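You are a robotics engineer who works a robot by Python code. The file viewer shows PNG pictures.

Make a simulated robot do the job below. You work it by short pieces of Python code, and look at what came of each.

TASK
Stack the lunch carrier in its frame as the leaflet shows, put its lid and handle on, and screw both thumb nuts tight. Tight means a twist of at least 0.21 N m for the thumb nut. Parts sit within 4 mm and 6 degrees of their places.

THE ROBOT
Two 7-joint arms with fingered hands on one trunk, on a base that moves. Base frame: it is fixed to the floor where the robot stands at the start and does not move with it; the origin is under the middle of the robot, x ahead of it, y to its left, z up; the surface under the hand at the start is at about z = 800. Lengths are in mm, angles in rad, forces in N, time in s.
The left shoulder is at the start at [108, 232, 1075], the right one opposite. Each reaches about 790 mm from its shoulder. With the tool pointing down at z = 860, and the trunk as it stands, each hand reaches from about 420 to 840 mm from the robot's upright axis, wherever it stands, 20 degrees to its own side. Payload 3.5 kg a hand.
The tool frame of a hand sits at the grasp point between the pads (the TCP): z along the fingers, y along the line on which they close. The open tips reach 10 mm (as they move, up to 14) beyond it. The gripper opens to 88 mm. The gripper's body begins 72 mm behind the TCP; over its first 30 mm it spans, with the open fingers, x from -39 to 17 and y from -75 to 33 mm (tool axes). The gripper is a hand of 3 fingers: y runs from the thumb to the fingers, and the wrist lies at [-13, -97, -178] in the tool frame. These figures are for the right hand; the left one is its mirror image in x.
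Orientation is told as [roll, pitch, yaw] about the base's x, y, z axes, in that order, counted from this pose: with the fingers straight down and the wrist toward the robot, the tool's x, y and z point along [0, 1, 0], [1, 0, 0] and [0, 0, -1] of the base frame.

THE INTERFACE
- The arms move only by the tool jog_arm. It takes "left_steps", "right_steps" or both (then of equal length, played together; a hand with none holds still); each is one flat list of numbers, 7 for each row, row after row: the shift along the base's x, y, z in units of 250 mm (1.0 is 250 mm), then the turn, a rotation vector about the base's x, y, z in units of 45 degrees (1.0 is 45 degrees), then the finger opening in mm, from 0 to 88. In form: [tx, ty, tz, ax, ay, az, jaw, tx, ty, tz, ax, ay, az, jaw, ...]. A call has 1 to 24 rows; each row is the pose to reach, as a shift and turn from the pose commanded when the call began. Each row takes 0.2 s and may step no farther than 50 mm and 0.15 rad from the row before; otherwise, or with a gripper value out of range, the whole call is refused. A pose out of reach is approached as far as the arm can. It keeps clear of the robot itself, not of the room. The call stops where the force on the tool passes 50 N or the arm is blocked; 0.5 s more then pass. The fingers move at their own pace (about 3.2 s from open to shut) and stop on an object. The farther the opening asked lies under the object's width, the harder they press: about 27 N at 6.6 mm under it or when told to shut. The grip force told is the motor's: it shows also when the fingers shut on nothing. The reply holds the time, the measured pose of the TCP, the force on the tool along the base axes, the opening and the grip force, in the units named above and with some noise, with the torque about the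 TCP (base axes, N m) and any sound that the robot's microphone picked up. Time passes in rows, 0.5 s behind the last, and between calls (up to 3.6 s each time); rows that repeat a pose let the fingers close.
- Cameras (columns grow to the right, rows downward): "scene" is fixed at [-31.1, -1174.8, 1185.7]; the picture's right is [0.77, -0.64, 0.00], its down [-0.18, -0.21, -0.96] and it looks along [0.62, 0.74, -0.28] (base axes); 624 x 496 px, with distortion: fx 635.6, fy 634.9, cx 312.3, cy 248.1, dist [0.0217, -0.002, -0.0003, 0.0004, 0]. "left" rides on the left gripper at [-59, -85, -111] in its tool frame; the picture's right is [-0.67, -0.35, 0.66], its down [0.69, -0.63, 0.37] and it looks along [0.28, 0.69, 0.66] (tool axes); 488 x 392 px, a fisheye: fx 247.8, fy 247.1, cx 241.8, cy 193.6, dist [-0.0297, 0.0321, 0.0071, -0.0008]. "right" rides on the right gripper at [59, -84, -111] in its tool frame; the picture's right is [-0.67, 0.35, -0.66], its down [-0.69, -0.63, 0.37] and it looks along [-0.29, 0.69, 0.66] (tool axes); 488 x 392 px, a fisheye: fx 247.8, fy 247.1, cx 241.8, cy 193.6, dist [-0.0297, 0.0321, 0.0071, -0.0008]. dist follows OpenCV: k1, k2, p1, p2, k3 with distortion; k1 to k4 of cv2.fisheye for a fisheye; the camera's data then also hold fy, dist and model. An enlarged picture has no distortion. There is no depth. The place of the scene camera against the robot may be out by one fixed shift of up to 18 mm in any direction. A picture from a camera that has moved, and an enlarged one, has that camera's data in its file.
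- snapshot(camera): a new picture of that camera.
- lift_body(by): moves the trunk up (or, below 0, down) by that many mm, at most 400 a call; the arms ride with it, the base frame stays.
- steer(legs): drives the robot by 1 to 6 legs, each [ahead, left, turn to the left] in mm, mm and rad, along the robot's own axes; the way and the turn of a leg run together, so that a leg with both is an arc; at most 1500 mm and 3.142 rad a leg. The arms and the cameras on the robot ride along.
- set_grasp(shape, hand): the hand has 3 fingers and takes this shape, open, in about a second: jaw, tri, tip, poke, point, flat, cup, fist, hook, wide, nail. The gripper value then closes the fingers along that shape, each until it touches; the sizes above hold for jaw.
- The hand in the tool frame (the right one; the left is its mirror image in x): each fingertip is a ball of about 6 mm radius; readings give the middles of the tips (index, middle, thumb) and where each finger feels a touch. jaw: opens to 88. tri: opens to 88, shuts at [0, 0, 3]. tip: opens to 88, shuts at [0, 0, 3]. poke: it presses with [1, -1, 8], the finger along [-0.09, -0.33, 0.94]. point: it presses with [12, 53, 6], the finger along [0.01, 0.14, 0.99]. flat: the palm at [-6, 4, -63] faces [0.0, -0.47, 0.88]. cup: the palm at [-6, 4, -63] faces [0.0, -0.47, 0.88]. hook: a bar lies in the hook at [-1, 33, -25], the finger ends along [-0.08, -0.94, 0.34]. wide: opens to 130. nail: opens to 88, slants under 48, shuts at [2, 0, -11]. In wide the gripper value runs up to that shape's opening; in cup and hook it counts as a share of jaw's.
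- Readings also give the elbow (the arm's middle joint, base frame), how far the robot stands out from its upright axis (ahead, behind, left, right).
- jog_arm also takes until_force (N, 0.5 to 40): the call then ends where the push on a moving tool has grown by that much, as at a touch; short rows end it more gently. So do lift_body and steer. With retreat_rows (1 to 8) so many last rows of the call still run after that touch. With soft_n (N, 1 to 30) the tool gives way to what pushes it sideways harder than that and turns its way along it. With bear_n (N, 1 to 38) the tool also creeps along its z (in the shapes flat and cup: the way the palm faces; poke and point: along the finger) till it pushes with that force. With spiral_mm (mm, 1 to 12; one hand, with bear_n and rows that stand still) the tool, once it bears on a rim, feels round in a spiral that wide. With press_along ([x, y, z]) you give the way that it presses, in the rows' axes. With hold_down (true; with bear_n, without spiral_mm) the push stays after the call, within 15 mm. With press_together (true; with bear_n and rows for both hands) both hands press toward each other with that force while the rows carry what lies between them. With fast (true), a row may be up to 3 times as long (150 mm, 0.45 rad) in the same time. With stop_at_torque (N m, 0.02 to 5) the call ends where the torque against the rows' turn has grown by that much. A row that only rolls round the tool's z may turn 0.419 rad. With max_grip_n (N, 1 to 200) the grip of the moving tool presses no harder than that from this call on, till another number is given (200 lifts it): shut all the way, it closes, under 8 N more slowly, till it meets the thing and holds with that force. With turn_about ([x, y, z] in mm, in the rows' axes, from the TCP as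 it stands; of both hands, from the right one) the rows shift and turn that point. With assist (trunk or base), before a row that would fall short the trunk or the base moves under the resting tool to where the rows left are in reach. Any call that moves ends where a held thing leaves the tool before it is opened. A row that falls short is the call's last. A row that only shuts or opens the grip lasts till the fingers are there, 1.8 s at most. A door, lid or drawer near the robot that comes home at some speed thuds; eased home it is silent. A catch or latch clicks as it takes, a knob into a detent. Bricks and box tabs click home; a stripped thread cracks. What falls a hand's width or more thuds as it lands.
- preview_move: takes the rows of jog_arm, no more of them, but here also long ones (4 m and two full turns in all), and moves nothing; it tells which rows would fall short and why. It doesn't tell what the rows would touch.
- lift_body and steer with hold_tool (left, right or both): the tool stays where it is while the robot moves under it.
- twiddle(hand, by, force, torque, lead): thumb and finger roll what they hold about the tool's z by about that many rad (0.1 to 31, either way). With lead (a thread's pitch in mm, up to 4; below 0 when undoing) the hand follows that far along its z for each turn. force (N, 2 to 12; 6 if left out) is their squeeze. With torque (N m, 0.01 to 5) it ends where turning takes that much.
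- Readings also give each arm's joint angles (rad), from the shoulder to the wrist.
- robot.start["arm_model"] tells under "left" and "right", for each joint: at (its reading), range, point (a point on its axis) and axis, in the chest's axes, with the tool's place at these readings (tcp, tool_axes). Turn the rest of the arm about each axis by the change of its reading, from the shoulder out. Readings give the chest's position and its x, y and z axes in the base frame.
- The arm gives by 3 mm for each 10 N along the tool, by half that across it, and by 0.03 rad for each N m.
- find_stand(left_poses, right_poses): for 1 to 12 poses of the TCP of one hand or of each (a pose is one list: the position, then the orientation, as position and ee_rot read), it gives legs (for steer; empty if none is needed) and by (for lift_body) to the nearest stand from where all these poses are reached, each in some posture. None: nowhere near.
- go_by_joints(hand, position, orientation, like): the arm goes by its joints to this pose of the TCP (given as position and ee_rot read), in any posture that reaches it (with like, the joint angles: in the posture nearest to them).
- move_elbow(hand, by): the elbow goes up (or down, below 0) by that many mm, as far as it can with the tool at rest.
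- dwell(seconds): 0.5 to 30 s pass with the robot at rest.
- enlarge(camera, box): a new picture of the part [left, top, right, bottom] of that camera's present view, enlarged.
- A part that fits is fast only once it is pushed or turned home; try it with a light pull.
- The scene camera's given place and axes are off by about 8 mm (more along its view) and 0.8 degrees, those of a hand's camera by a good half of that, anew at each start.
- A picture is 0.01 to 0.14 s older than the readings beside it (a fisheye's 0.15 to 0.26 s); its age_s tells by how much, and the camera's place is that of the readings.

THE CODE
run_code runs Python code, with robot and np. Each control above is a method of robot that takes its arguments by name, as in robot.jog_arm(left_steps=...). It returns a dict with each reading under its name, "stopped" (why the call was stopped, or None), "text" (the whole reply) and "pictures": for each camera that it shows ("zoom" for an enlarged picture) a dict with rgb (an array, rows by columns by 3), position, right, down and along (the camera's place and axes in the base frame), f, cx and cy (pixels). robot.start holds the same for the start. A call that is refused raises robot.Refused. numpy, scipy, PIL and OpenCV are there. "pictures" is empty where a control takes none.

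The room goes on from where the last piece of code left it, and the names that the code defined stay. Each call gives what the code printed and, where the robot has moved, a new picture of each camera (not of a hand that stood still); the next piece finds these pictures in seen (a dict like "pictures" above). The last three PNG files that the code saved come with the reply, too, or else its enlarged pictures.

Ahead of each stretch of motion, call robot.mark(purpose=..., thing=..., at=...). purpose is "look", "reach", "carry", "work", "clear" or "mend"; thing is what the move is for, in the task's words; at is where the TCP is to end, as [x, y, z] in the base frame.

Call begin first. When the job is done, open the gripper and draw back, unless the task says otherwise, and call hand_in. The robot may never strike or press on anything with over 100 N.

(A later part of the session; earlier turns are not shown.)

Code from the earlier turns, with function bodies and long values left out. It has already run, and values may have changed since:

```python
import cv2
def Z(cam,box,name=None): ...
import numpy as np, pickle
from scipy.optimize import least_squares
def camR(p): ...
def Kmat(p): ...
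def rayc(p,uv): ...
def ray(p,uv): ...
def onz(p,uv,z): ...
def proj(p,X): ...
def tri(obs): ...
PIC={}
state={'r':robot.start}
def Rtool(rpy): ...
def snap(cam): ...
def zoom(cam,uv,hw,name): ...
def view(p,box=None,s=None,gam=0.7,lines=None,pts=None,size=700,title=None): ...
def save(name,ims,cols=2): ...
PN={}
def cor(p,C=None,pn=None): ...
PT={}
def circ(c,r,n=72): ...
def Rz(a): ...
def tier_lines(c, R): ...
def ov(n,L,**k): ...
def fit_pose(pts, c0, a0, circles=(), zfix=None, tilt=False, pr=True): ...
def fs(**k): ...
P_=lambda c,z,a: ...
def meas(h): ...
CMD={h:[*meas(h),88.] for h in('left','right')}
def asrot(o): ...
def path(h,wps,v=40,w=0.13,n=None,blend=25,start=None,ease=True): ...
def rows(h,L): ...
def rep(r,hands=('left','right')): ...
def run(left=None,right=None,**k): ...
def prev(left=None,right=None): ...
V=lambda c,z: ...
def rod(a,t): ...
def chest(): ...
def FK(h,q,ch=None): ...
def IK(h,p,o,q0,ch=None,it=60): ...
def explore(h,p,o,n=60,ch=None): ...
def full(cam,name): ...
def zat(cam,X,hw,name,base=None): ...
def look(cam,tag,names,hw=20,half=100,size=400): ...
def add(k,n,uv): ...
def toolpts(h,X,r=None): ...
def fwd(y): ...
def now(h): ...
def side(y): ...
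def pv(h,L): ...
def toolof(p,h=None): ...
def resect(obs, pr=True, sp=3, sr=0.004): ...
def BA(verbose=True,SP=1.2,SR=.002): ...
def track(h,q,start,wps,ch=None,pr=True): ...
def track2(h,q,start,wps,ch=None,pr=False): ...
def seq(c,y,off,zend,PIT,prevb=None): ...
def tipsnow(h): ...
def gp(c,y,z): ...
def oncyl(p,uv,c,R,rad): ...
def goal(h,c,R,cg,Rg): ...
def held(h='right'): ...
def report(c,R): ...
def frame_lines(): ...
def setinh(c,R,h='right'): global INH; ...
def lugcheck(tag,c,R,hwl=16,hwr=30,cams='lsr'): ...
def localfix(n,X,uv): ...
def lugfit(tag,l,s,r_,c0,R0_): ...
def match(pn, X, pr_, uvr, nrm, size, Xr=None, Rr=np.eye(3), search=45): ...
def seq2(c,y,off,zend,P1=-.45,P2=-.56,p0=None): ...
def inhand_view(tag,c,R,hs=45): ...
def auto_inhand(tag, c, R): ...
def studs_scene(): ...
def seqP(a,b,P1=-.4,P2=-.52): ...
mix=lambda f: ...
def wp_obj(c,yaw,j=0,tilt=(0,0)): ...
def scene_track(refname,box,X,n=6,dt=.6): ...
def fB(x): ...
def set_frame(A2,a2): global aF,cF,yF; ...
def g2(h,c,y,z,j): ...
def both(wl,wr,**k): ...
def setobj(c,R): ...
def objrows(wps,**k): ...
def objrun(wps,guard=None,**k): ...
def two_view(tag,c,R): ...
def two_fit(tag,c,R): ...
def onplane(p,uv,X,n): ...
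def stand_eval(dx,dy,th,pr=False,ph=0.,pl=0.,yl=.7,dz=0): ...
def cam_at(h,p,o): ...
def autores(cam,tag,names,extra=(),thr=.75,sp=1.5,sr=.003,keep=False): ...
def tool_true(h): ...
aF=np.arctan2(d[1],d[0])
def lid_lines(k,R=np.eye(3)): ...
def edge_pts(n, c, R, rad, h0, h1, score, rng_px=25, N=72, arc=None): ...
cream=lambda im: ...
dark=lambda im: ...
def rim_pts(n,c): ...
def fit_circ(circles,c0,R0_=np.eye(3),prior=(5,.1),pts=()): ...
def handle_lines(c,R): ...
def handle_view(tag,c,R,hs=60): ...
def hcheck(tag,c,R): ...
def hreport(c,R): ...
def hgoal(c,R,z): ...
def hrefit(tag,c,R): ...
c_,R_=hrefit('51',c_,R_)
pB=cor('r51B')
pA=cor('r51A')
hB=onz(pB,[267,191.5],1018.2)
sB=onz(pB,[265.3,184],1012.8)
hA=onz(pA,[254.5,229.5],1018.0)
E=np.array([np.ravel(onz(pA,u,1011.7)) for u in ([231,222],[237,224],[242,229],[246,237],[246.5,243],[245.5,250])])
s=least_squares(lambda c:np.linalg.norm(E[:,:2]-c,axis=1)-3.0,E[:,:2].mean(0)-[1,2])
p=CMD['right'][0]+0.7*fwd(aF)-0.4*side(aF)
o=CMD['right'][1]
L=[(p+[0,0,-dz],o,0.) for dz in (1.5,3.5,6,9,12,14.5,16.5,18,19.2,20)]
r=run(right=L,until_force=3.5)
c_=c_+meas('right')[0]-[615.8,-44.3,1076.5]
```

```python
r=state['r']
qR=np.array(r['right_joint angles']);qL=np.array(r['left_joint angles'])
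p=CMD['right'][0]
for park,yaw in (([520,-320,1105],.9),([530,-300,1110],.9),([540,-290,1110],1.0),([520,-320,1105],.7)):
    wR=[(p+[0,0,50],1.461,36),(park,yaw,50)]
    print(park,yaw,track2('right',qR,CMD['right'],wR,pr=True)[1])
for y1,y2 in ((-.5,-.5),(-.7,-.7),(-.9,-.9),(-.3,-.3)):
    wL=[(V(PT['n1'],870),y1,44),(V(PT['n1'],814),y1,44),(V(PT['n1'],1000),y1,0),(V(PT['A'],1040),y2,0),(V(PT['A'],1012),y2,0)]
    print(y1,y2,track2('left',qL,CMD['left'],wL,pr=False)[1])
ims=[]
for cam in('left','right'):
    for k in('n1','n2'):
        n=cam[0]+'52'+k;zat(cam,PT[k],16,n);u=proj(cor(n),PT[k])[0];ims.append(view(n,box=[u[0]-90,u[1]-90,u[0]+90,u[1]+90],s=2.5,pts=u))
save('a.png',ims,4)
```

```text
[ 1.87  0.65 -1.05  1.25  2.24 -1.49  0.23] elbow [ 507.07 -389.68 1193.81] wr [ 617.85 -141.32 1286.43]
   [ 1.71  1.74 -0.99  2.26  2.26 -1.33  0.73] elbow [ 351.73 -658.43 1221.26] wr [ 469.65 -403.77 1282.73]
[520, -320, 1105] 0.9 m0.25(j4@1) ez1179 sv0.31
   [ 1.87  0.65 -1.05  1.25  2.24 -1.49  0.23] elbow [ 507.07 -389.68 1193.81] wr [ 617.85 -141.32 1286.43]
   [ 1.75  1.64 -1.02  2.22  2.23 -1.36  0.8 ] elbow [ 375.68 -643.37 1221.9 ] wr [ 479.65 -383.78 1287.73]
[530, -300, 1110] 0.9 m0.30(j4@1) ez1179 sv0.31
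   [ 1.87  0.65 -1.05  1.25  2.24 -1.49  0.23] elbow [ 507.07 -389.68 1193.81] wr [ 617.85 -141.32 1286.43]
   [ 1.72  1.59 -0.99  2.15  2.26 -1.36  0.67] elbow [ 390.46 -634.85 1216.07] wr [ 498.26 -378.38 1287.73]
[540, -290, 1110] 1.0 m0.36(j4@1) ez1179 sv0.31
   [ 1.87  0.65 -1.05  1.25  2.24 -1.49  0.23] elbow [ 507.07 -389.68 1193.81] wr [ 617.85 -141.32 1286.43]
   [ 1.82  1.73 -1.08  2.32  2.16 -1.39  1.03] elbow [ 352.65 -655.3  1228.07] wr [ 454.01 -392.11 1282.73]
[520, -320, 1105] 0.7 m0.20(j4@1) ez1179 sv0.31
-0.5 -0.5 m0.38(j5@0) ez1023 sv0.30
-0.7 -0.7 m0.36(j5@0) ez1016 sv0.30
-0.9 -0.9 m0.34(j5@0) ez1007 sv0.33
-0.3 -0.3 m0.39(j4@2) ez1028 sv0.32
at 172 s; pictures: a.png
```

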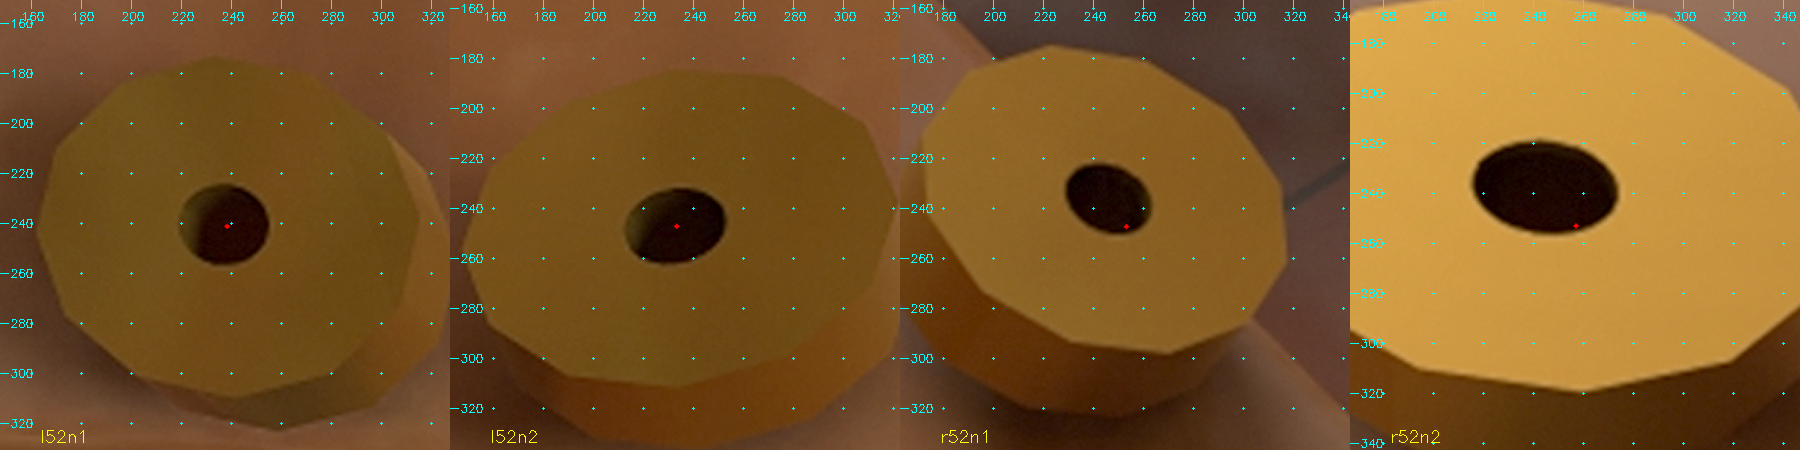

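```python
for k,U in(('n1',[(233,173),(273,181),(303,204),(315,238),(307,274),(281,300),(242,309),(202,302),(173,277),(162,244),(170,209),(195,184)]),('n2',[(235,184),(277,187.5),(309,206),(321,236),(309,272),(277,299),(234,311),(189,307),(158,286)])):
    W=np.array([np.ravel(onz(cor('l52'+k),u,817.4)) for u in U])-PT[k]
    a=np.arctan2(W[:,1],W[:,0]);a0=np.angle(np.exp(12j*a).mean())/12
    print(k,np.hypot(W[:,0],W[:,1]).mean(),'vertex',a0,'flats',a0+np.pi/12+np.arange(-3,4)*np.pi/6)
p=CMD['right'][0];o=CMD['right'][1]
for y in (.9,1.2,1.5,1.8): print(y,track2('right',qR,CMD['right'],[(p+[0,0,50],1.461,36),(V(PT['n2'],1050),y,44),(V(PT['n2'],814),y,44)])[1])
robot.mark(purpose='clear',thing='handle',at=[535,-295,1110])
r=run(right=[(p,o,36.)])
print(r['right_fingertips'],r.get('right_touch'))
```

```text
n1 14.069989359699312 vertex -0.12759312938240489 flats [-1.44 -0.91 -0.39  0.13  0.66  1.18  1.71]
n2 13.949660318302135 vertex -0.23054395178429332 flats [-1.54 -1.02 -0.49  0.03  0.55  1.08  1.6 ]
0.9 m0.61(j4@2) ez1110 sv0.31
1.2 m0.62(j5@0) ez1072 sv0.31
1.5 m0.62(j5@0) ez1042 sv0.29
1.8 m0.62(j5@0) ez1017 sv0.29
t 173.4 stopped: None
  right [615.8, -43.0, 1058.6] [-0.003, -0.006, 1.461] F [0.5, 0.4, -0.1] T [0.02, -0.01, 0.01] gap 36.7 grip 0.1 elbow [513.7, -402.4, 1166.6] cmd [ 615.9  -43.6 1058.7]
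   left_mean force : [-0.04, -0.02, 0.02]
   right_mean force : [-0.05, 0.09, 0.12]
   right joints allow a turn about the tool's z of : [2.269, -1.047]
[[5.7, 24.3, 3.1], [-9.4, 23.8, 2.5], [-0.1, -25.2, 1.5]] None
at 173 s; pictures: scene, right
```

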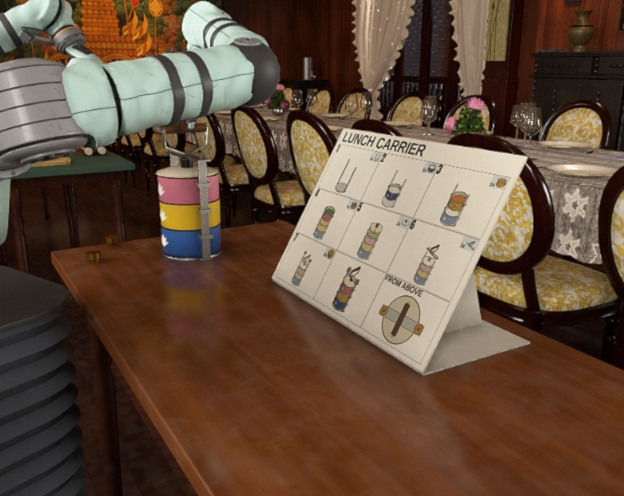

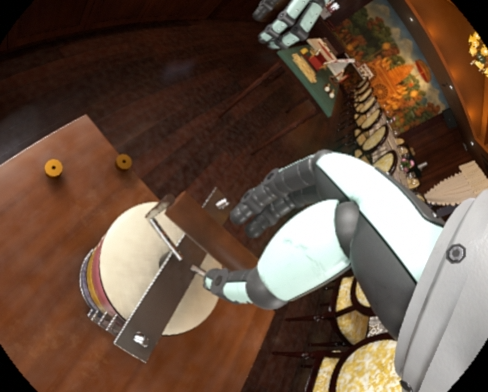

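```python
qR=np.array(state['r']['right_joint angles'])
for y in (.55,1.08):
    w=[(p+[0,0,45],1.461,44),([470,10,1085],y,44),(V(PT['n2'],950),y,44),(V(PT['n2'],814),y,44),(V(PT['n2'],950),y,44),([540,-110,1045],y,44),(V(PT['B'],1045),y,44),(V(PT['B'],1012),y,44),(V(PT['B'],1012),y-.8,44)]
    print(y,track2('right',qR,CMD['right'],w,pr=True)[1])
    pv('right',w)
```

```text
   [ 1.86  0.66 -1.05  1.26  2.23 -1.48  0.23] elbow [ 507.69 -390.69 1190.83] wr [ 617.84 -141.32 1281.44]
   [ 2.33  0.54 -1.49  1.76  1.93 -1.48  1.9 ] elbow [ 448.64 -330.57 1303.37] wr [ 393.98  -51.47 1262.74]
   [ 2.2   0.34 -1.65  1.86  1.6  -1.39  2.22] elbow [ 460.3  -279.09 1246.47] wr [ 359.22  -37.78 1127.74]
   [ 1.95  0.16 -1.83  1.75  1.26 -1.34  2.37] elbow [ 469.55 -249.44 1151.65] wr [359.22 -37.78 991.74]
   [ 2.2   0.34 -1.65  1.86  1.6  -1.39  2.22] elbow [ 459.54 -278.77 1247.77] wr [ 359.22  -37.78 1127.74]
   [ 2.18  0.93 -1.59  2.04  1.74 -1.32  1.74] elbow [ 471.16 -453.24 1278.27] wr [ 463.98 -171.46 1222.73]
   [ 2.09  0.93 -1.57  1.82  1.75 -1.26  1.49] elbow [ 481.89 -456.54 1256.11] wr [ 531.74 -175.59 1222.73]
   [ 2.04  0.92 -1.6   1.85  1.65 -1.22  1.53] elbow [ 488.73 -454.99 1240.94] wr [ 531.75 -175.59 1189.74]
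   [ 2.28  0.66 -1.84  1.7   1.97 -1.62  2.44] elbow [ 467.49 -369.06 1287.61] wr [ 510.72 -102.43 1189.74]
0.55 m0.47(j4@5) ez1151 sv0.31
   [ 1.86  0.66 -1.05  1.26  2.23 -1.48  0.23] elbow [ 507.69 -390.69 1190.83] wr [ 617.84 -141.32 1281.44]
   [ 2.11  0.62 -1.3   1.77  1.88 -1.31  1.24] elbow [ 484.49 -364.4  1253.65] wr [ 435.44  -81.47 1262.73]
   [ 1.94  0.47 -1.47  1.9   1.44 -1.21  1.52] elbow [ 499.15 -331.13 1186.85] wr [ 400.71  -67.78 1127.74]
   [ 1.66  0.34 -1.62  1.8   1.05 -1.12  1.58] elbow [ 500.07 -319.92 1087.08] wr [400.71 -67.77 991.74]
   [ 1.94  0.47 -1.47  1.9   1.44 -1.2   1.52] elbow [ 498.87 -330.97 1188.01] wr [ 400.71  -67.78 1127.74]
   [ 1.93  1.01 -1.35  1.98  1.85 -1.16  0.96] elbow [ 487.1  -488.15 1224.49] wr [ 505.46 -201.45 1222.73]
   [ 1.87  0.97 -1.33  1.73  1.94 -1.16  0.69] elbow [ 494.39 -481.41 1207.48] wr [ 573.23 -205.58 1222.74]
   [ 1.81  0.97 -1.35  1.76  1.85 -1.1   0.7 ] elbow [ 498.14 -482.87 1191.43] wr [ 573.24 -205.58 1189.74]
   [ 2.07  0.85 -1.61  1.84  1.69 -1.43  1.9 ] elbow [ 489.35 -433.22 1246.66] wr [ 518.11 -153.09 1189.74]
1.08 m0.51(j4@5) ez1087 sv0.31
at 173 s; pictures: scene
```

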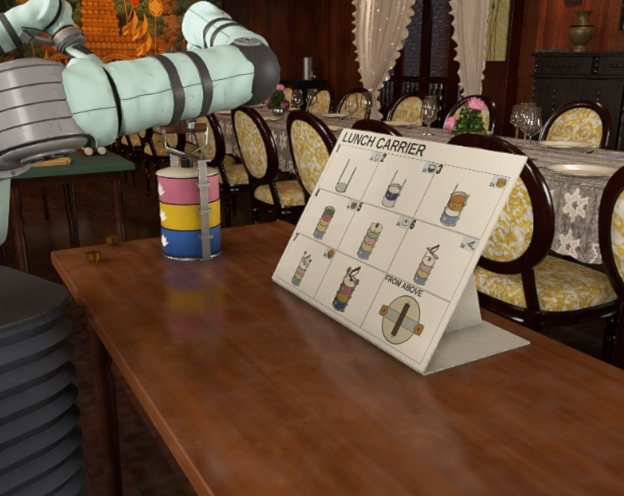

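```python
for y in (.55,1.08):
    w=[(p+[0,0,45],1.461,44),([500,-20,1090],y+.1,44),(V(PT['n2'],950),y,44),(V(PT['n2'],814),y,44),(V(PT['n2'],950),y,44),([540,-110,1045],y,44),(V(PT['B'],1045),y,44),(V(PT['B'],1012),y,44),(V(PT['B'],1012),y-.8,44)]
    rr=robot.preview_move(right_steps=rows('right',[(np.array(a,float),asrot(b),j) for a,b,j in w]));print(y,rr['text'][:700])
```

```text
0.55 every row is in reach
right fingertips at the last pose, as now bent (base frame): [[632.0, -115.0, 1009.0], [628.0, -129.0, 1009.0], [583.0, -107.0, 1010.0]]
1.08 every row is in reach
right fingertips at the last pose, as now bent (base frame): [[629.0, -102.0, 1009.0], [633.0, -117.0, 1009.0], [583.0, -120.0, 1010.0]]
at 173 s; pictures: scene
```

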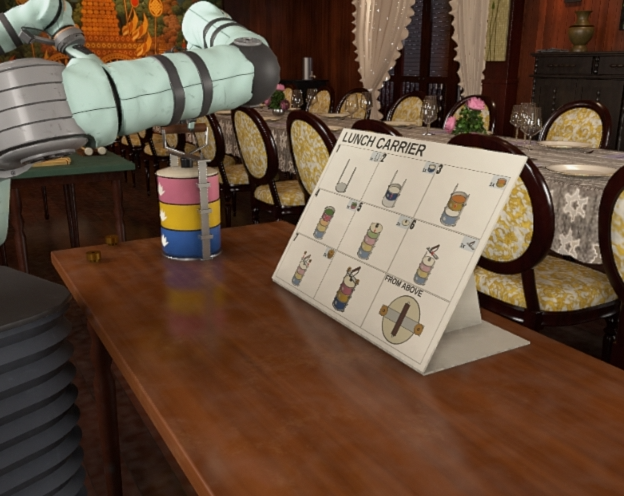

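```python
robot.mark(purpose='clear',thing='handle',at=(p+[0,0,40]).tolist())
y2=1.08
L=path('right',[(p+[0,0,48],1.461,40),([520,-22,1100],1.25,55),(V(PT['n2'],990)+[8,-5,0],y2,75),(V(PT['n2'],900),y2,88)],v=38,blend=22)
for l in L: print(l[0].round(0),end=' ')
k=[i for i,l in enumerate(L) if l[0][2]>1092][0]+1
robot.mark(purpose='reach',thing='thumb nut',at=V(PT['n2'],814).tolist())
r=run(right=L)
r=robot.set_grasp(shape='tip',hand='right');CMD['right'][2]=88.;rep(r,['right']);print(r['right_fingertips'])
```

```text
[ 615.  -43. 1072.] [ 610.  -42. 1094.] [ 585.  -37. 1104.] [ 551.  -29. 1102.] [ 520.  -20. 1091.] [ 497.  -10. 1067.] [ 477.    1. 1038.] [ 458.   11. 1009.] [444.  18. 978.] [439.  21. 942.] [436.  23. 914.] [435.  24. 900.] t 176.3 stopped: None
  right [434.9, 24.3, 901.0] [0.002, -0.002, 1.076] F [0.2, 0.4, -0.6] T [0.0, -0.02, 0.04] gap 82.2 grip 0.1 elbow [504.3, -327.3, 1142.3] cmd [435.23  23.68 900.  ]
   right joints allow a turn about the tool's z of : [1.222, -2.443]
t 177.2 stopped: None
  right [434.5, 24.1, 901.4] [0.002, -0.002, 1.076] F [-0.6, 0.2, -0.1] T [0.06, 0.0, -0.01] gap 81.2 grip 0.1 elbow [504.3, -327.3, 1142.3] cmd [435.23  23.68 900.  ]
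[[-0.2, 48.1, 2.1], [-7.3, -3.5, -35.2], [-0.2, -49.8, 0.4]]
at 177 s; pictures: scene, right
```

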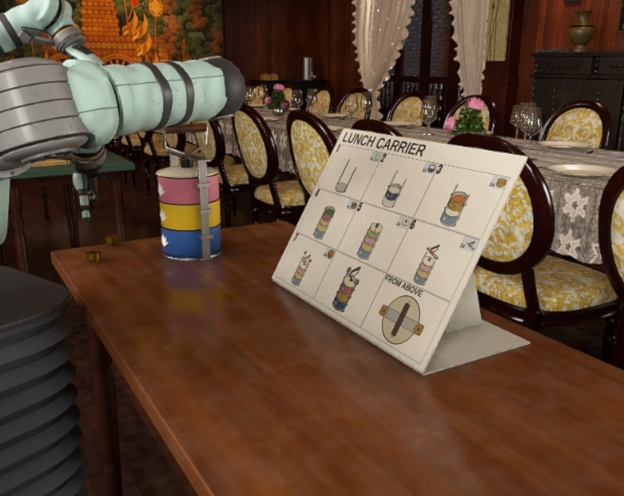

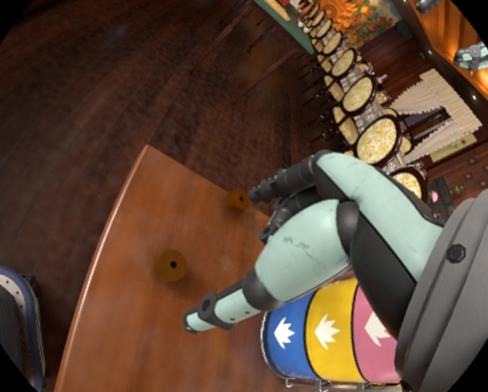

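```python
def holecen(n,X,hs=None):
    p=PIC[n];u=proj(cor(n),X)[0];im=p['rgb'].astype(float).sum(2)
    sc=p['f']/np.linalg.norm(X-p['position']);hs=int(9*sc)
    l,t=max(0,int(u[0])-hs),max(0,int(u[1])-hs);w=cv2.GaussianBlur(im[t:t+2*hs,l:l+2*hs],(0,0),1)
    th=w.min()+.72*(np.median(w)-w.min());m=(w<th).astype(np.uint8)
    nn,lab=cv2.connectedComponents(m);k=lab.flat[np.argmin(w)];ys,xs=np.nonzero(lab==k)
    return np.array([xs.mean()+l,ys.mean()+t]),np.sqrt(len(xs)/np.pi)/sc
ims=[]
for k in('n2','n1'):
    n='r53'+k;zat('right',PT[k],28,n);uv,rad=holecen(n,PT[k]);print(k,uv,rad,onz(cor(n),uv,817.4)-PT[k]);ims.append(view(n,pts=[uv,proj(cor(n),PT[k])[0]],size=500))
T=tipsnow('right');print(T)
zat('scene',T[[0,2]].mean(0),20,'s53');ims.append(view('s53',pts=proj(cor('s53'),T),size=500))
autores('left','l53',['Lbl','Li1','Li2','Lbr','n1','n2'],thr=.9,sp=3,sr=.004)
zat('left',T[[0,2]].mean(0),40,'l53t');ims.append(view('l53t',pts=proj(cor('l53t'),T),size=500))
save('a.png',ims,4)
```

```text
n2 [256.95 226.07] 3.5715016770690657 [-0.24  0.27 -0.04]
n1 [246.82 241.67] 2.762415806381143 [ 0.64  0.84 -0.05]
[[457.26  66.48 898.22]
 [438.97  17.57 935.34]
 [410.71 -19.65 899.59]]
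Lbl 0.97 [ 0.28 -3.27]; Li1 1.00 [-0.95 -4.15]; Li2 0.99 [-0.73 -4.28]; Lbr 0.99 [-1.58 -4.38]; n1 0.99 [ 3.75 -1.94]; n2 0.99 [ 2.34 -2.28]; 
shift(base) [ 0.9  -0.55  1.11] rot deg [ 0.16  0.04 -0.02] res 0.17268230028102496
at 183 s; pictures: a.png
```

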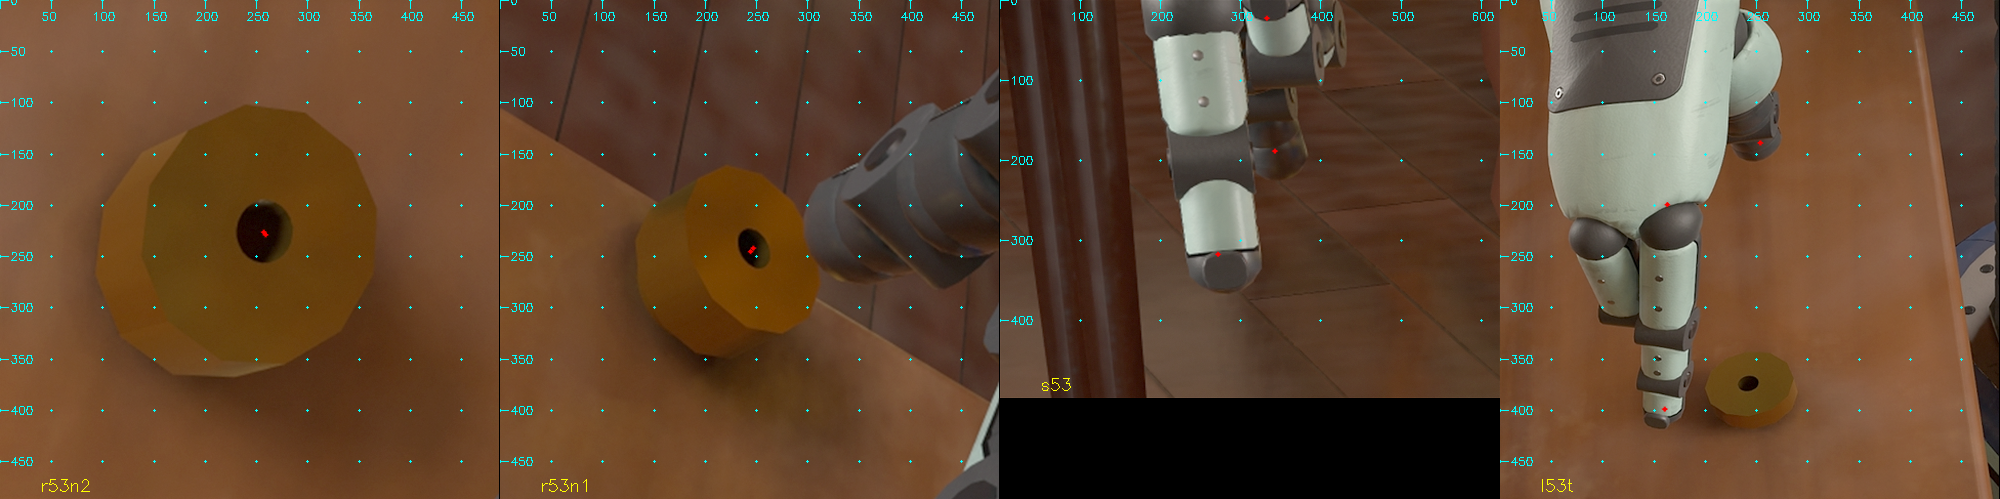

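```python
g2=V(PT['n2'],813.5)+0.5*fwd(y2)
L=path('right',[(g2+[0,0,25],y2,44),(g2,y2,42)],v=18,blend=10)
r=run(right=L)
T=tipsnow('right');print(T,(T[[0,2]]-PT['n2'])@Rz(y2))
ims=[]
n='r54n2';zat('right',PT['n2'],60,n);uv,rad=holecen(n,PT['n2']);print(uv,rad,(onz(cor(n),uv,817.4)-PT['n2'])@Rz(y2));ims.append(view(n,pts=np.r_[[uv],proj(cor(n),T)],size=500))
zat('scene',T[[0,2]].mean(0),20,'s54');ims.append(view('s54',pts=proj(cor('s54'),np.r_[T,[PT['n2']]]),size=500))
autores('left','l54',['Lbl','Li1','Li2','Lbr','n1','n2'],thr=.9,sp=3,sr=.004)
zat('left',T[[0,2]].mean(0),26,'l54t');ims.append(view('l54t',pts=proj(cor('l54t'),np.r_[T,[PT['n2']]]),size=500))
save('a.png',ims,4)
```

```text
t 186.9 stopped: None
  right [434.8, 23.7, 812.0] [0.003, -0.002, 1.076] F [0.0, -0.5, 0.0] T [0.01, 0.02, 0.03] gap 40.2 grip 0.1 elbow [499.1, -326.9, 1072.1] cmd [435.47  24.12 813.5 ]
   right joints allow a turn about the tool's z of : [1.222, -0.524]
[[444.94  47.03 808.81]
 [437.59  17.88 852.  ]
 [420.11  -1.04 809.13]] [[ 25.17   2.45  -8.63]
 [-28.93   1.69  -8.31]]
[231.88 226.86] 2.9273648472782203 [-1.8   1.96 -0.04]
Lbl 0.96 [ 0.06 -3.56]; Li1 0.99 [-0.9  -4.48]; Li2 0.00 [0. 0.]; Lbr 0.90 [-51.96 -34.99]; n1 0.99 [ 3.66 -2.19]; n2 0.51 [12.01 -6.  ]; 
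shift(base) [ -8.28 -16.61  49.14] rot deg [ 3.99 -0.28 -0.07] res 9.522335415500095
at 187 s; pictures: scene, right, a.png
```

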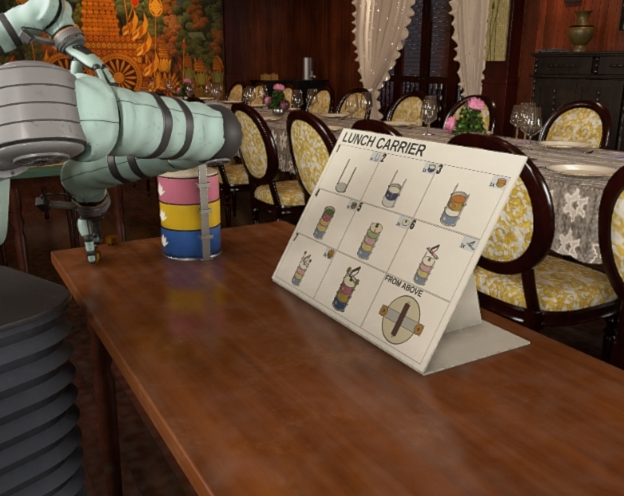

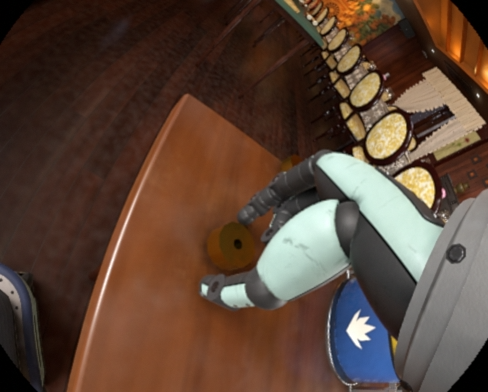

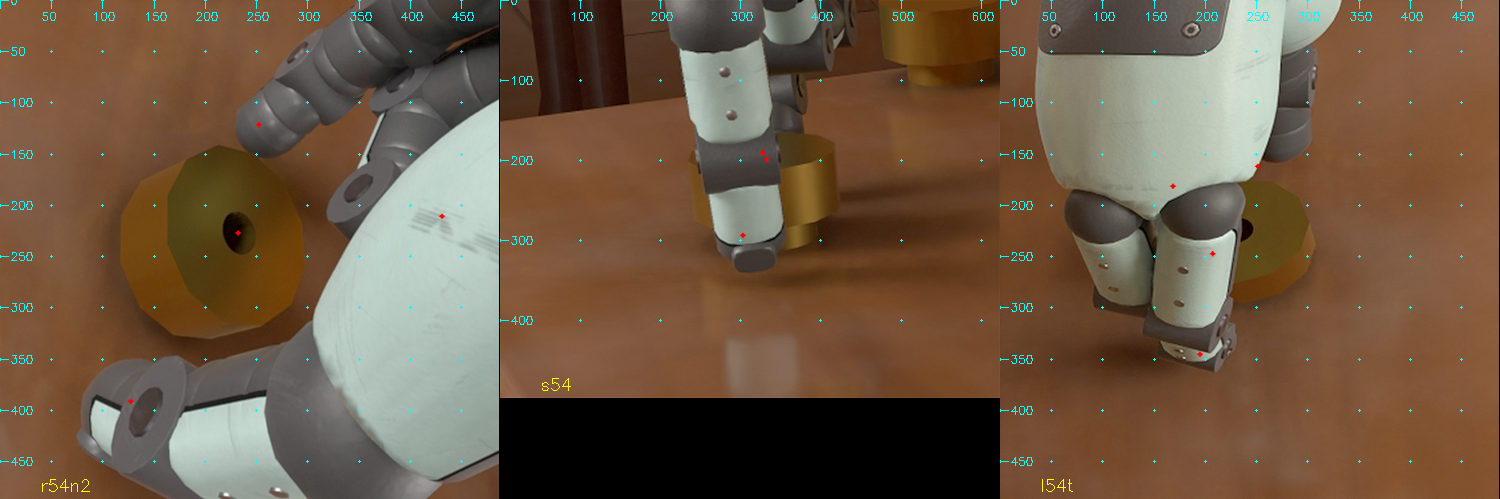

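```python
PN.pop(('left',PIC['l54']['t']),None)
r=run(right=[(g2,CMD['right'][1],0.)],max_grip_n=9)
print(r['right_fingertips'])
T=tipsnow('right');ims=[]
n='r55n2';zat('right',PT['n2'],50,n);uv,rad=holecen(n,PT['n2']);print(uv,rad,(onz(cor(n),uv,817.4)-PT['n2'])@Rz(y2));ims.append(view(n,pts=np.r_[[uv],proj(cor(n),T)],size=600))
zat('scene',T[[0,2]].mean(0),20,'s55');ims.append(view('s55',pts=proj(cor('s55'),np.r_[T,[PT['n2']]]),size=600))
save('a.png',ims,4)
```

```text
t 188.6 stopped: None
  right [434.8, 23.7, 812.2] [0.003, -0.002, 1.076] F [0.7, 0.8, 0.3] T [0.0, 0.0, 0.03] gap 19.7 grip 9.0 elbow [499.1, -326.9, 1072.1] cmd [435.47  24.12 813.5 ]
   left_mean force : [-0.07, -0.01, -0.04]
   right_mean force : [0.21, 0.15, -0.02]
   right_touch : [[0.3, 12.0, 2.6], None, [0.1, -14.8, 2.3]]
   right joints allow a turn about the tool's z of : [1.222, -0.524]
[[-0.6, 15.3, 2.4], [-7.3, -3.3, -45.7], [-0.3, -19.2, 3.0]]
[232.41 236.62] 3.0184263947040213 [-2.2   1.11 -0.04]
at 189 s; pictures: scene, right, a.png
```

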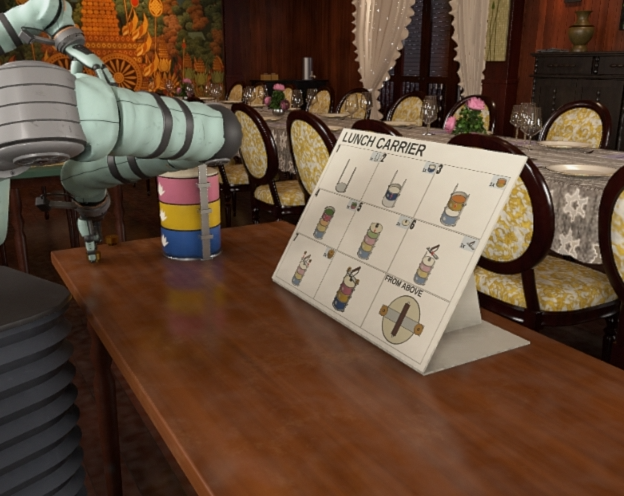

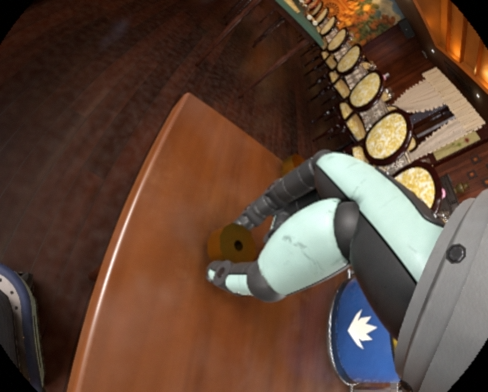

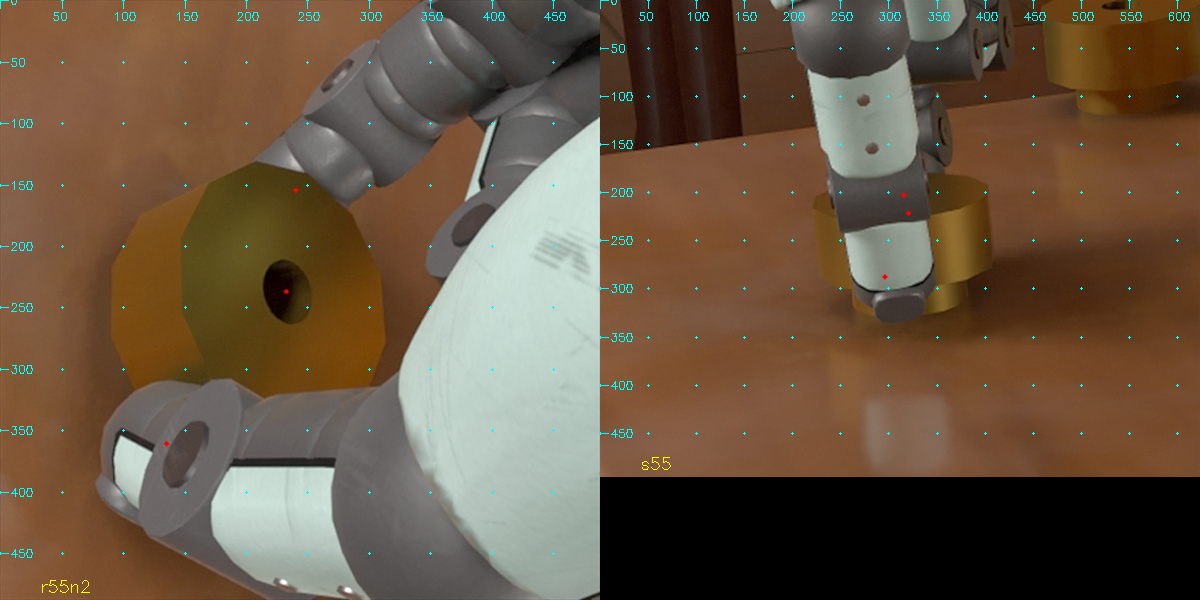

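```python
yB=0.8
tB=V(PT['B'],1031)+1.4*fwd(yB)
robot.mark(purpose='carry',thing='thumb nut',at=V(tB,1016).tolist())
L=path('right',[(g2+[0,0,60],y2,0),([470,-70,990],.95,0),([545,-138,1048],.85,0),(V(tB,1052)+[-3,-5,0],yB,0),(tB,yB,0)],v=32,blend=18)
for l in L: print(l[0].round(0),end=' ')
r=run(right=L)
print(r['right_fingertips'])
def ncheck(h,k,tag,nc):
    ims=[];X=(PT[k]+nc)/2
    oth='left' if h=='right' else 'right'
    for cam,hw in((h,55),('scene',16),(oth,22)):
        n=cam[0]+tag+'n';zat(cam,X,hw,n);q=proj(cor(n),[PT[k],nc]);print(n,q.round(1).tolist());ims.append(view(n,pts=q,size=640))
    save('a.png',ims,3)
ncheck('right','B','56',V(PT['B'],1035.5))
```

```text
[435.  24. 826.] [436.  24. 849.] [438.  17. 878.] [444.   0. 903.] [451. -19. 926.] [458. -38. 950.] [466. -57. 974.] [478. -76. 994.] [ 497.  -94. 1011.] [ 517. -112. 1026.] [ 538. -128. 1041.] [ 563. -131. 1048.] [ 590. -123. 1049.] [ 605. -116. 1039.] [ 609. -113. 1031.] t 192.1 stopped: None
  right [607.5, -113.8, 1030.7] [0.002, -0.003, 0.796] F [1.0, 0.2, -0.4] T [-0.02, 0.0, 0.03] gap 19.7 grip 9.5 elbow [495.9, -478.8, 1210.3] cmd [ 608.74 -113.13 1031.  ]
   right_touch : [[-0.3, 11.7, 3.3], None, [0.1, -15.3, 2.7]]
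   right joints allow a turn about the tool's z of : [1.92, -1.745]
[[-0.6, 15.3, 2.4], [-6.2, -2.2, -50.2], [-0.3, -19.2, 3.0]]
r56n [[203.8, 241.2], [297.4, 208.0]]
s56n [[318.6, 339.8], [310.1, 153.9]]
l56n [[276.0, 296.3], [207.0, 221.8]]
at 192 s; pictures: scene, right, a.png
```

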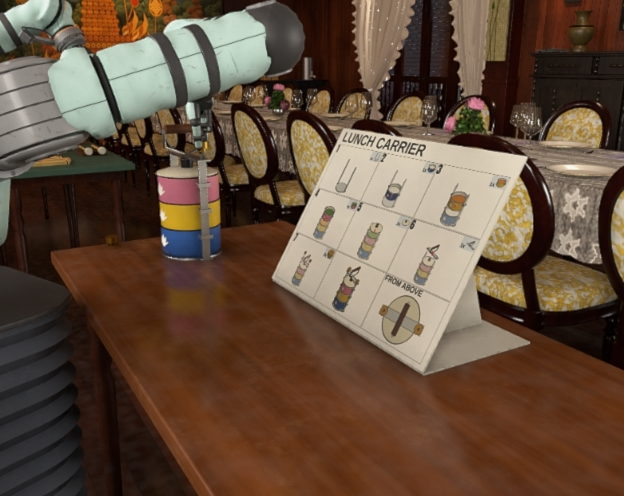

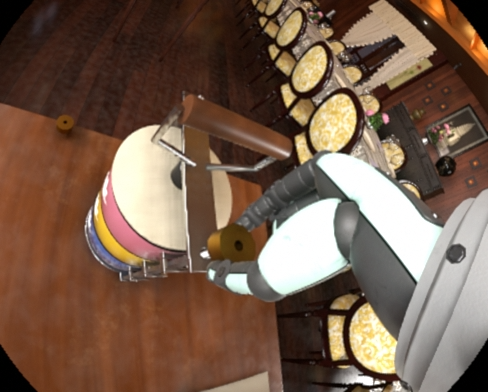

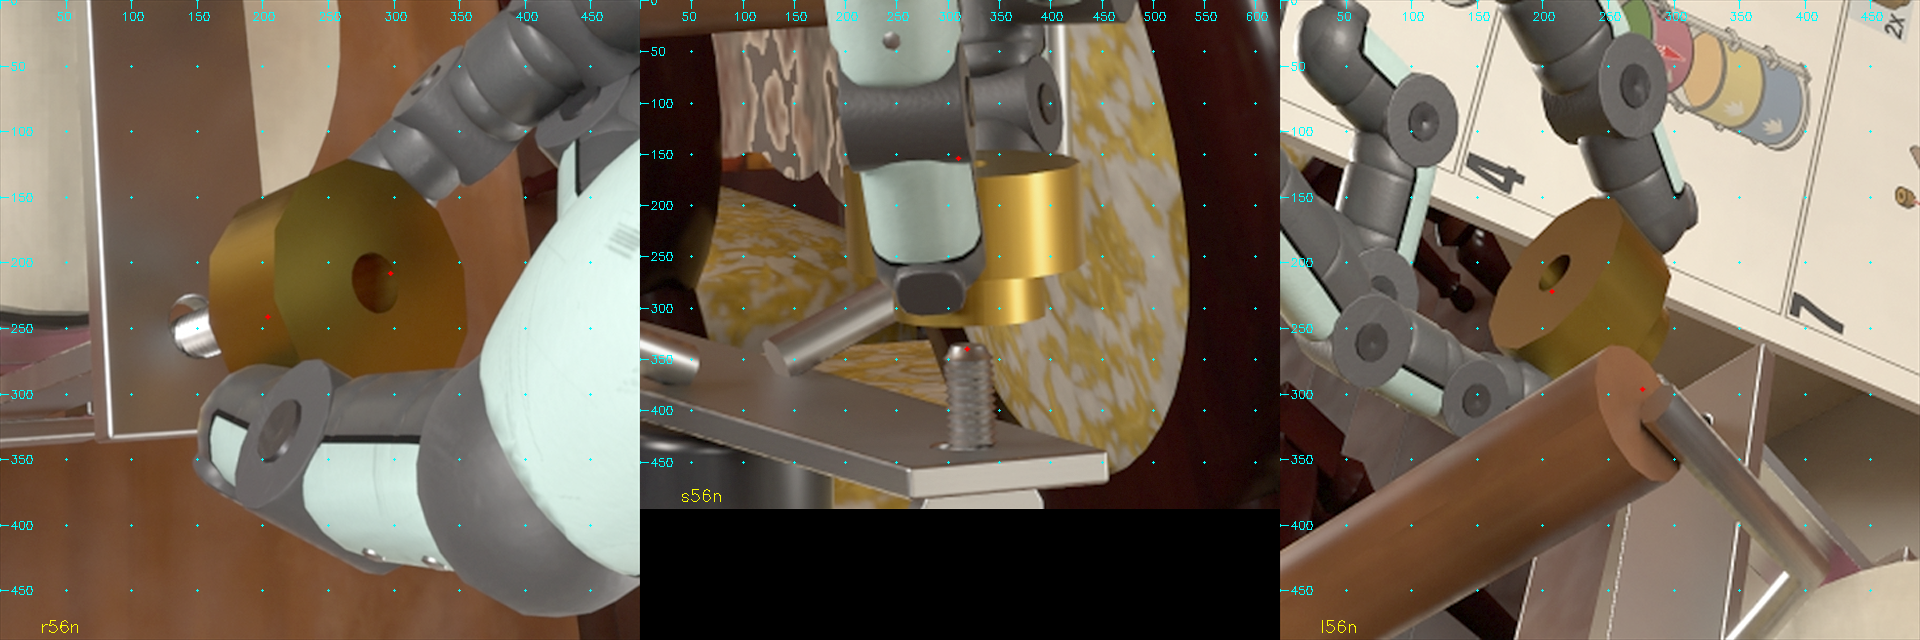

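```python
autores('left','l56',['Lbl','Li1','Li2','Lbr','n1'],thr=.93,sp=3,sr=.004)
zat('left',PT['B']+[0,0,5],14,'l56B');
save('a.png',[view('r56n',box=[110,190,320,300],s=4),view('l56B',size=700,pts=proj(cor('l56B'),[PT['B'],V(PT['B'],1000.3),V(PT['B'],1034)]))],2)
save('b.png',view('s56n',box=[180,130,450,460],s=3))
```

```text
Lbl 0.94 [ 0.63 -3.36]; Li1 0.99 [-1.18 -4.57]; Li2 0.99 [-1.1  -4.66]; Lbr 1.00 [-2.14 -4.79]; n1 0.99 [ 4.59 -2.29]; 
shift(base) [ 0.91 -0.69  1.34] rot deg [ 0.2   0.01 -0.04] res 0.24905377162811249
at 192 s; pictures: a.png, b.png
```

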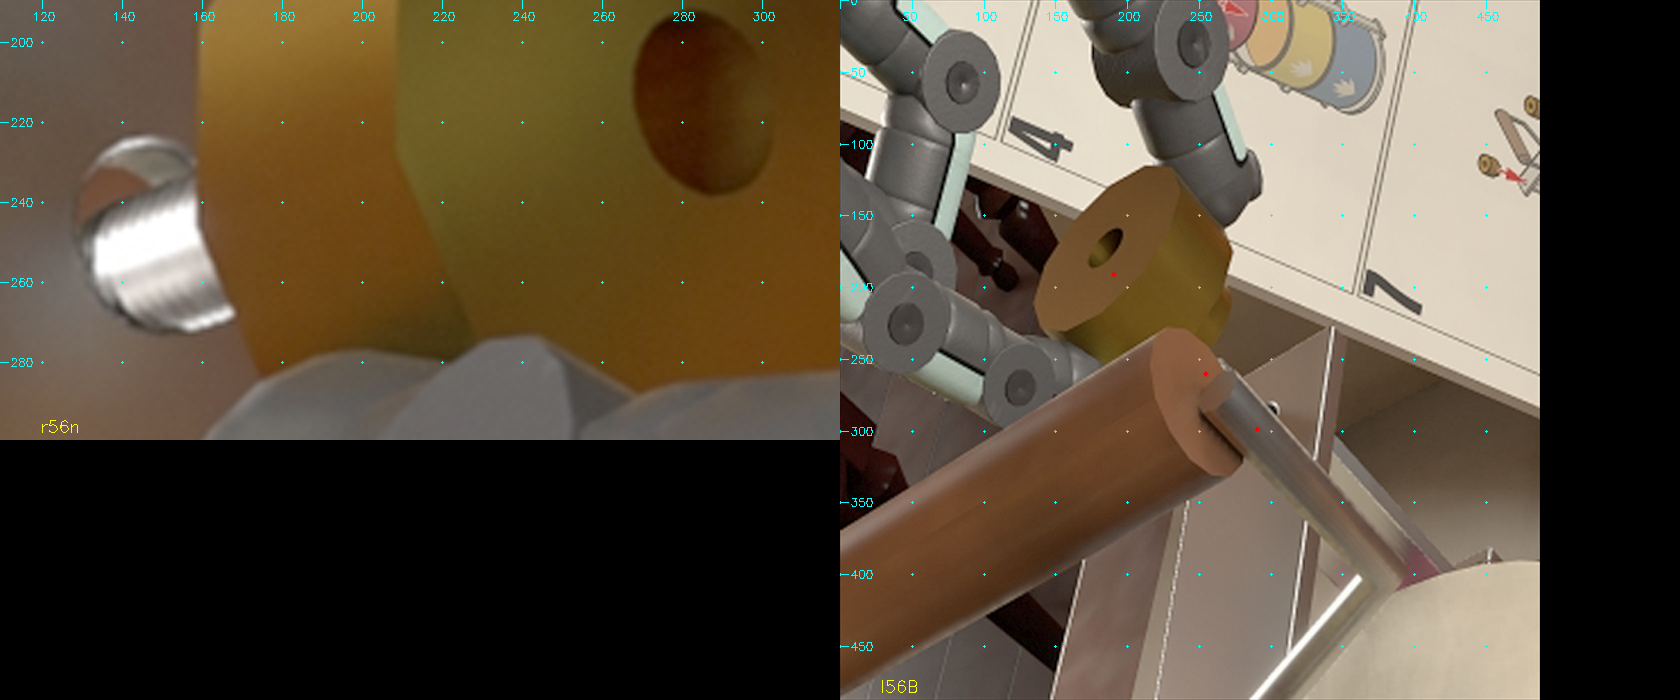

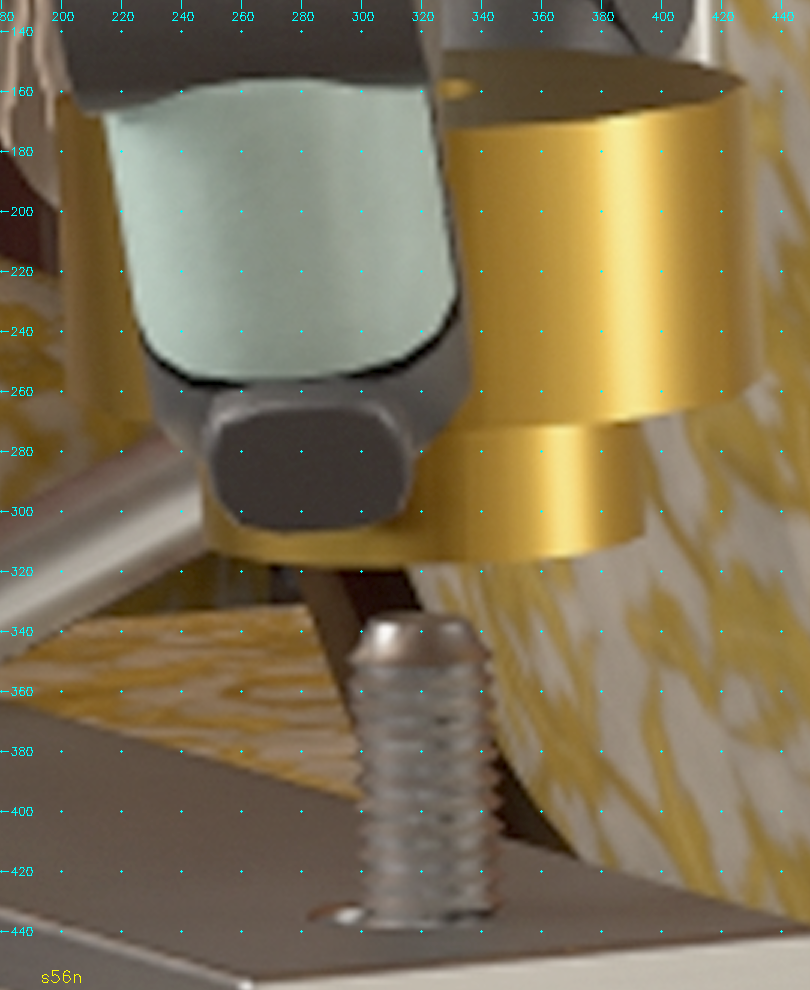

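```python
pr_=cor('r56n');zt=1012.8+21.55
a=np.ravel(onz(pr_,[286,215.5],zt));b=np.ravel(onz(pr_,[148.5,254.5],1000.8));print(a,b,a-b)
pl=cor('l56B');a2=np.ravel(onz(pl,[184.5,172],zt));print(a2,a2-PT['B'])
ps=cor('s56n');d=PT['B']-ps['position'];d[2]=0;d/=np.linalg.norm(d);rt=np.array([d[1],-d[0],0]);print('scene dir',d,'right',rt,(a-b)@rt,(a-b)@d,(a2-PT['B'])@rt,(a2-PT['B'])@d)
save('a.png',[view('r56n',box=[110,190,320,300],s=4,lines=[proj(pr_,circ(b,3,40)),proj(pr_,circ(b+[0,0,4],3,40)),proj(pr_,circ(a,3.15,40))]),view('l56B',box=[150,130,340,320],s=4,lines=[proj(pl,circ(PT['B']-[0,0,1.2],3,40)),proj(pl,circ(a2,3.15,40))])],2)
```

```text
[ 606.34 -114.81 1034.35] [ 605.37 -113.53 1000.8 ] [ 0.97 -1.29 33.55]
[ 609.5  -121.23 1034.35] [ 1.73 -7.09 21.53]
scene dir [0.52 0.86 0.  ] right [ 0.86 -0.52  0.  ] 1.4963515302085613 -0.600057468243546 5.148901401193267 -5.179691669883973
at 192 s; pictures: a.png
```

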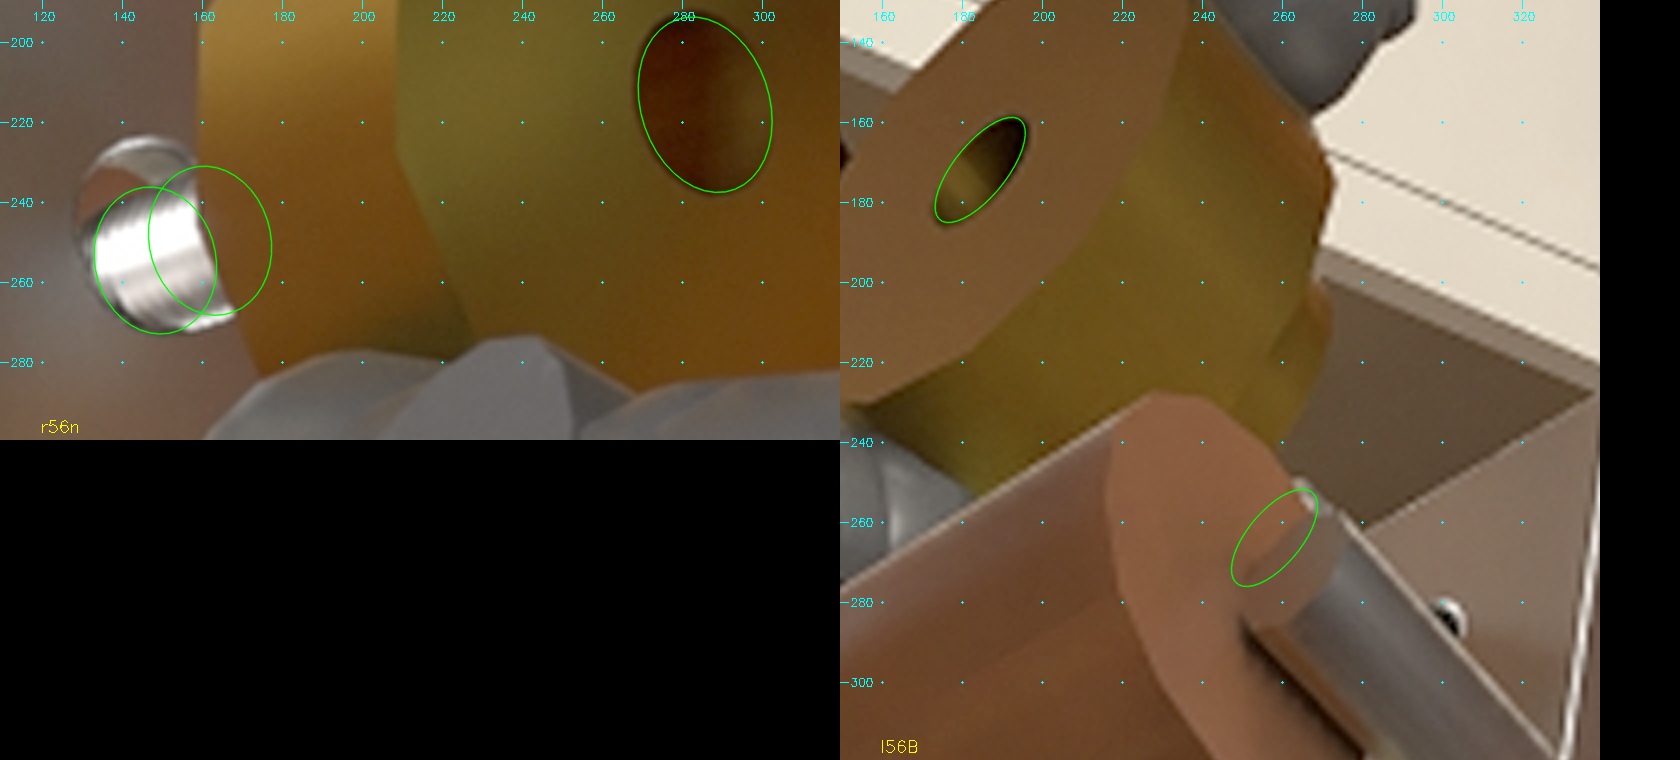

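```python
p=CMD['right'][0]+[0.5,1.4,0];o=CMD['right'][1]
L=[(p+[0,0,-dz],o,0.) for dz in (1,2,3.2,4.5,6,7.5,9,10.5,12,13.5,15)]
r=run(right=L,until_force=2.5)
print(r['right_fingertips'])
ncheck('right','B','57',V(PT['B'],r['right_position'][2]+3.7))
```

```text
t 194.8 stopped: stopped in row 11 (right hand): the force on the tool changed by as much as was asked; the commanded pose now lies on the row's line, as far along as the tool got
  right [609.5, -111.9, 1019.0] [0.002, -0.003, 0.796] F [-2.0, 0.0, -1.5] T [-0.01, 0.0, -0.02] gap 19.7 grip 8.6 elbow [498.3, -475.7, 1204.5] cmd [ 609.5 -111.9 1019. ]
   right_touch : [[0.4, 11.9, 3.4], None, [0.3, -15.0, 3.7]]
   right joints allow a turn about the tool's z of : [1.92, -1.745]
   stopped in row 11 (right hand) : the force on the tool changed by as much as was asked; the commanded pose now lies on the row's line, as far along as the tool got
[[0.2, 15.0, 2.6], [-6.2, -2.2, -50.2], [-0.3, -19.2, 3.0]]
r57n [[228.2, 233.6], [271.0, 218.9]]
s57n [[318.6, 293.5], [314.9, 212.6]]
l57n [[259.7, 268.8], [230.3, 237.1]]
at 195 s; pictures: scene, right, a.png
```

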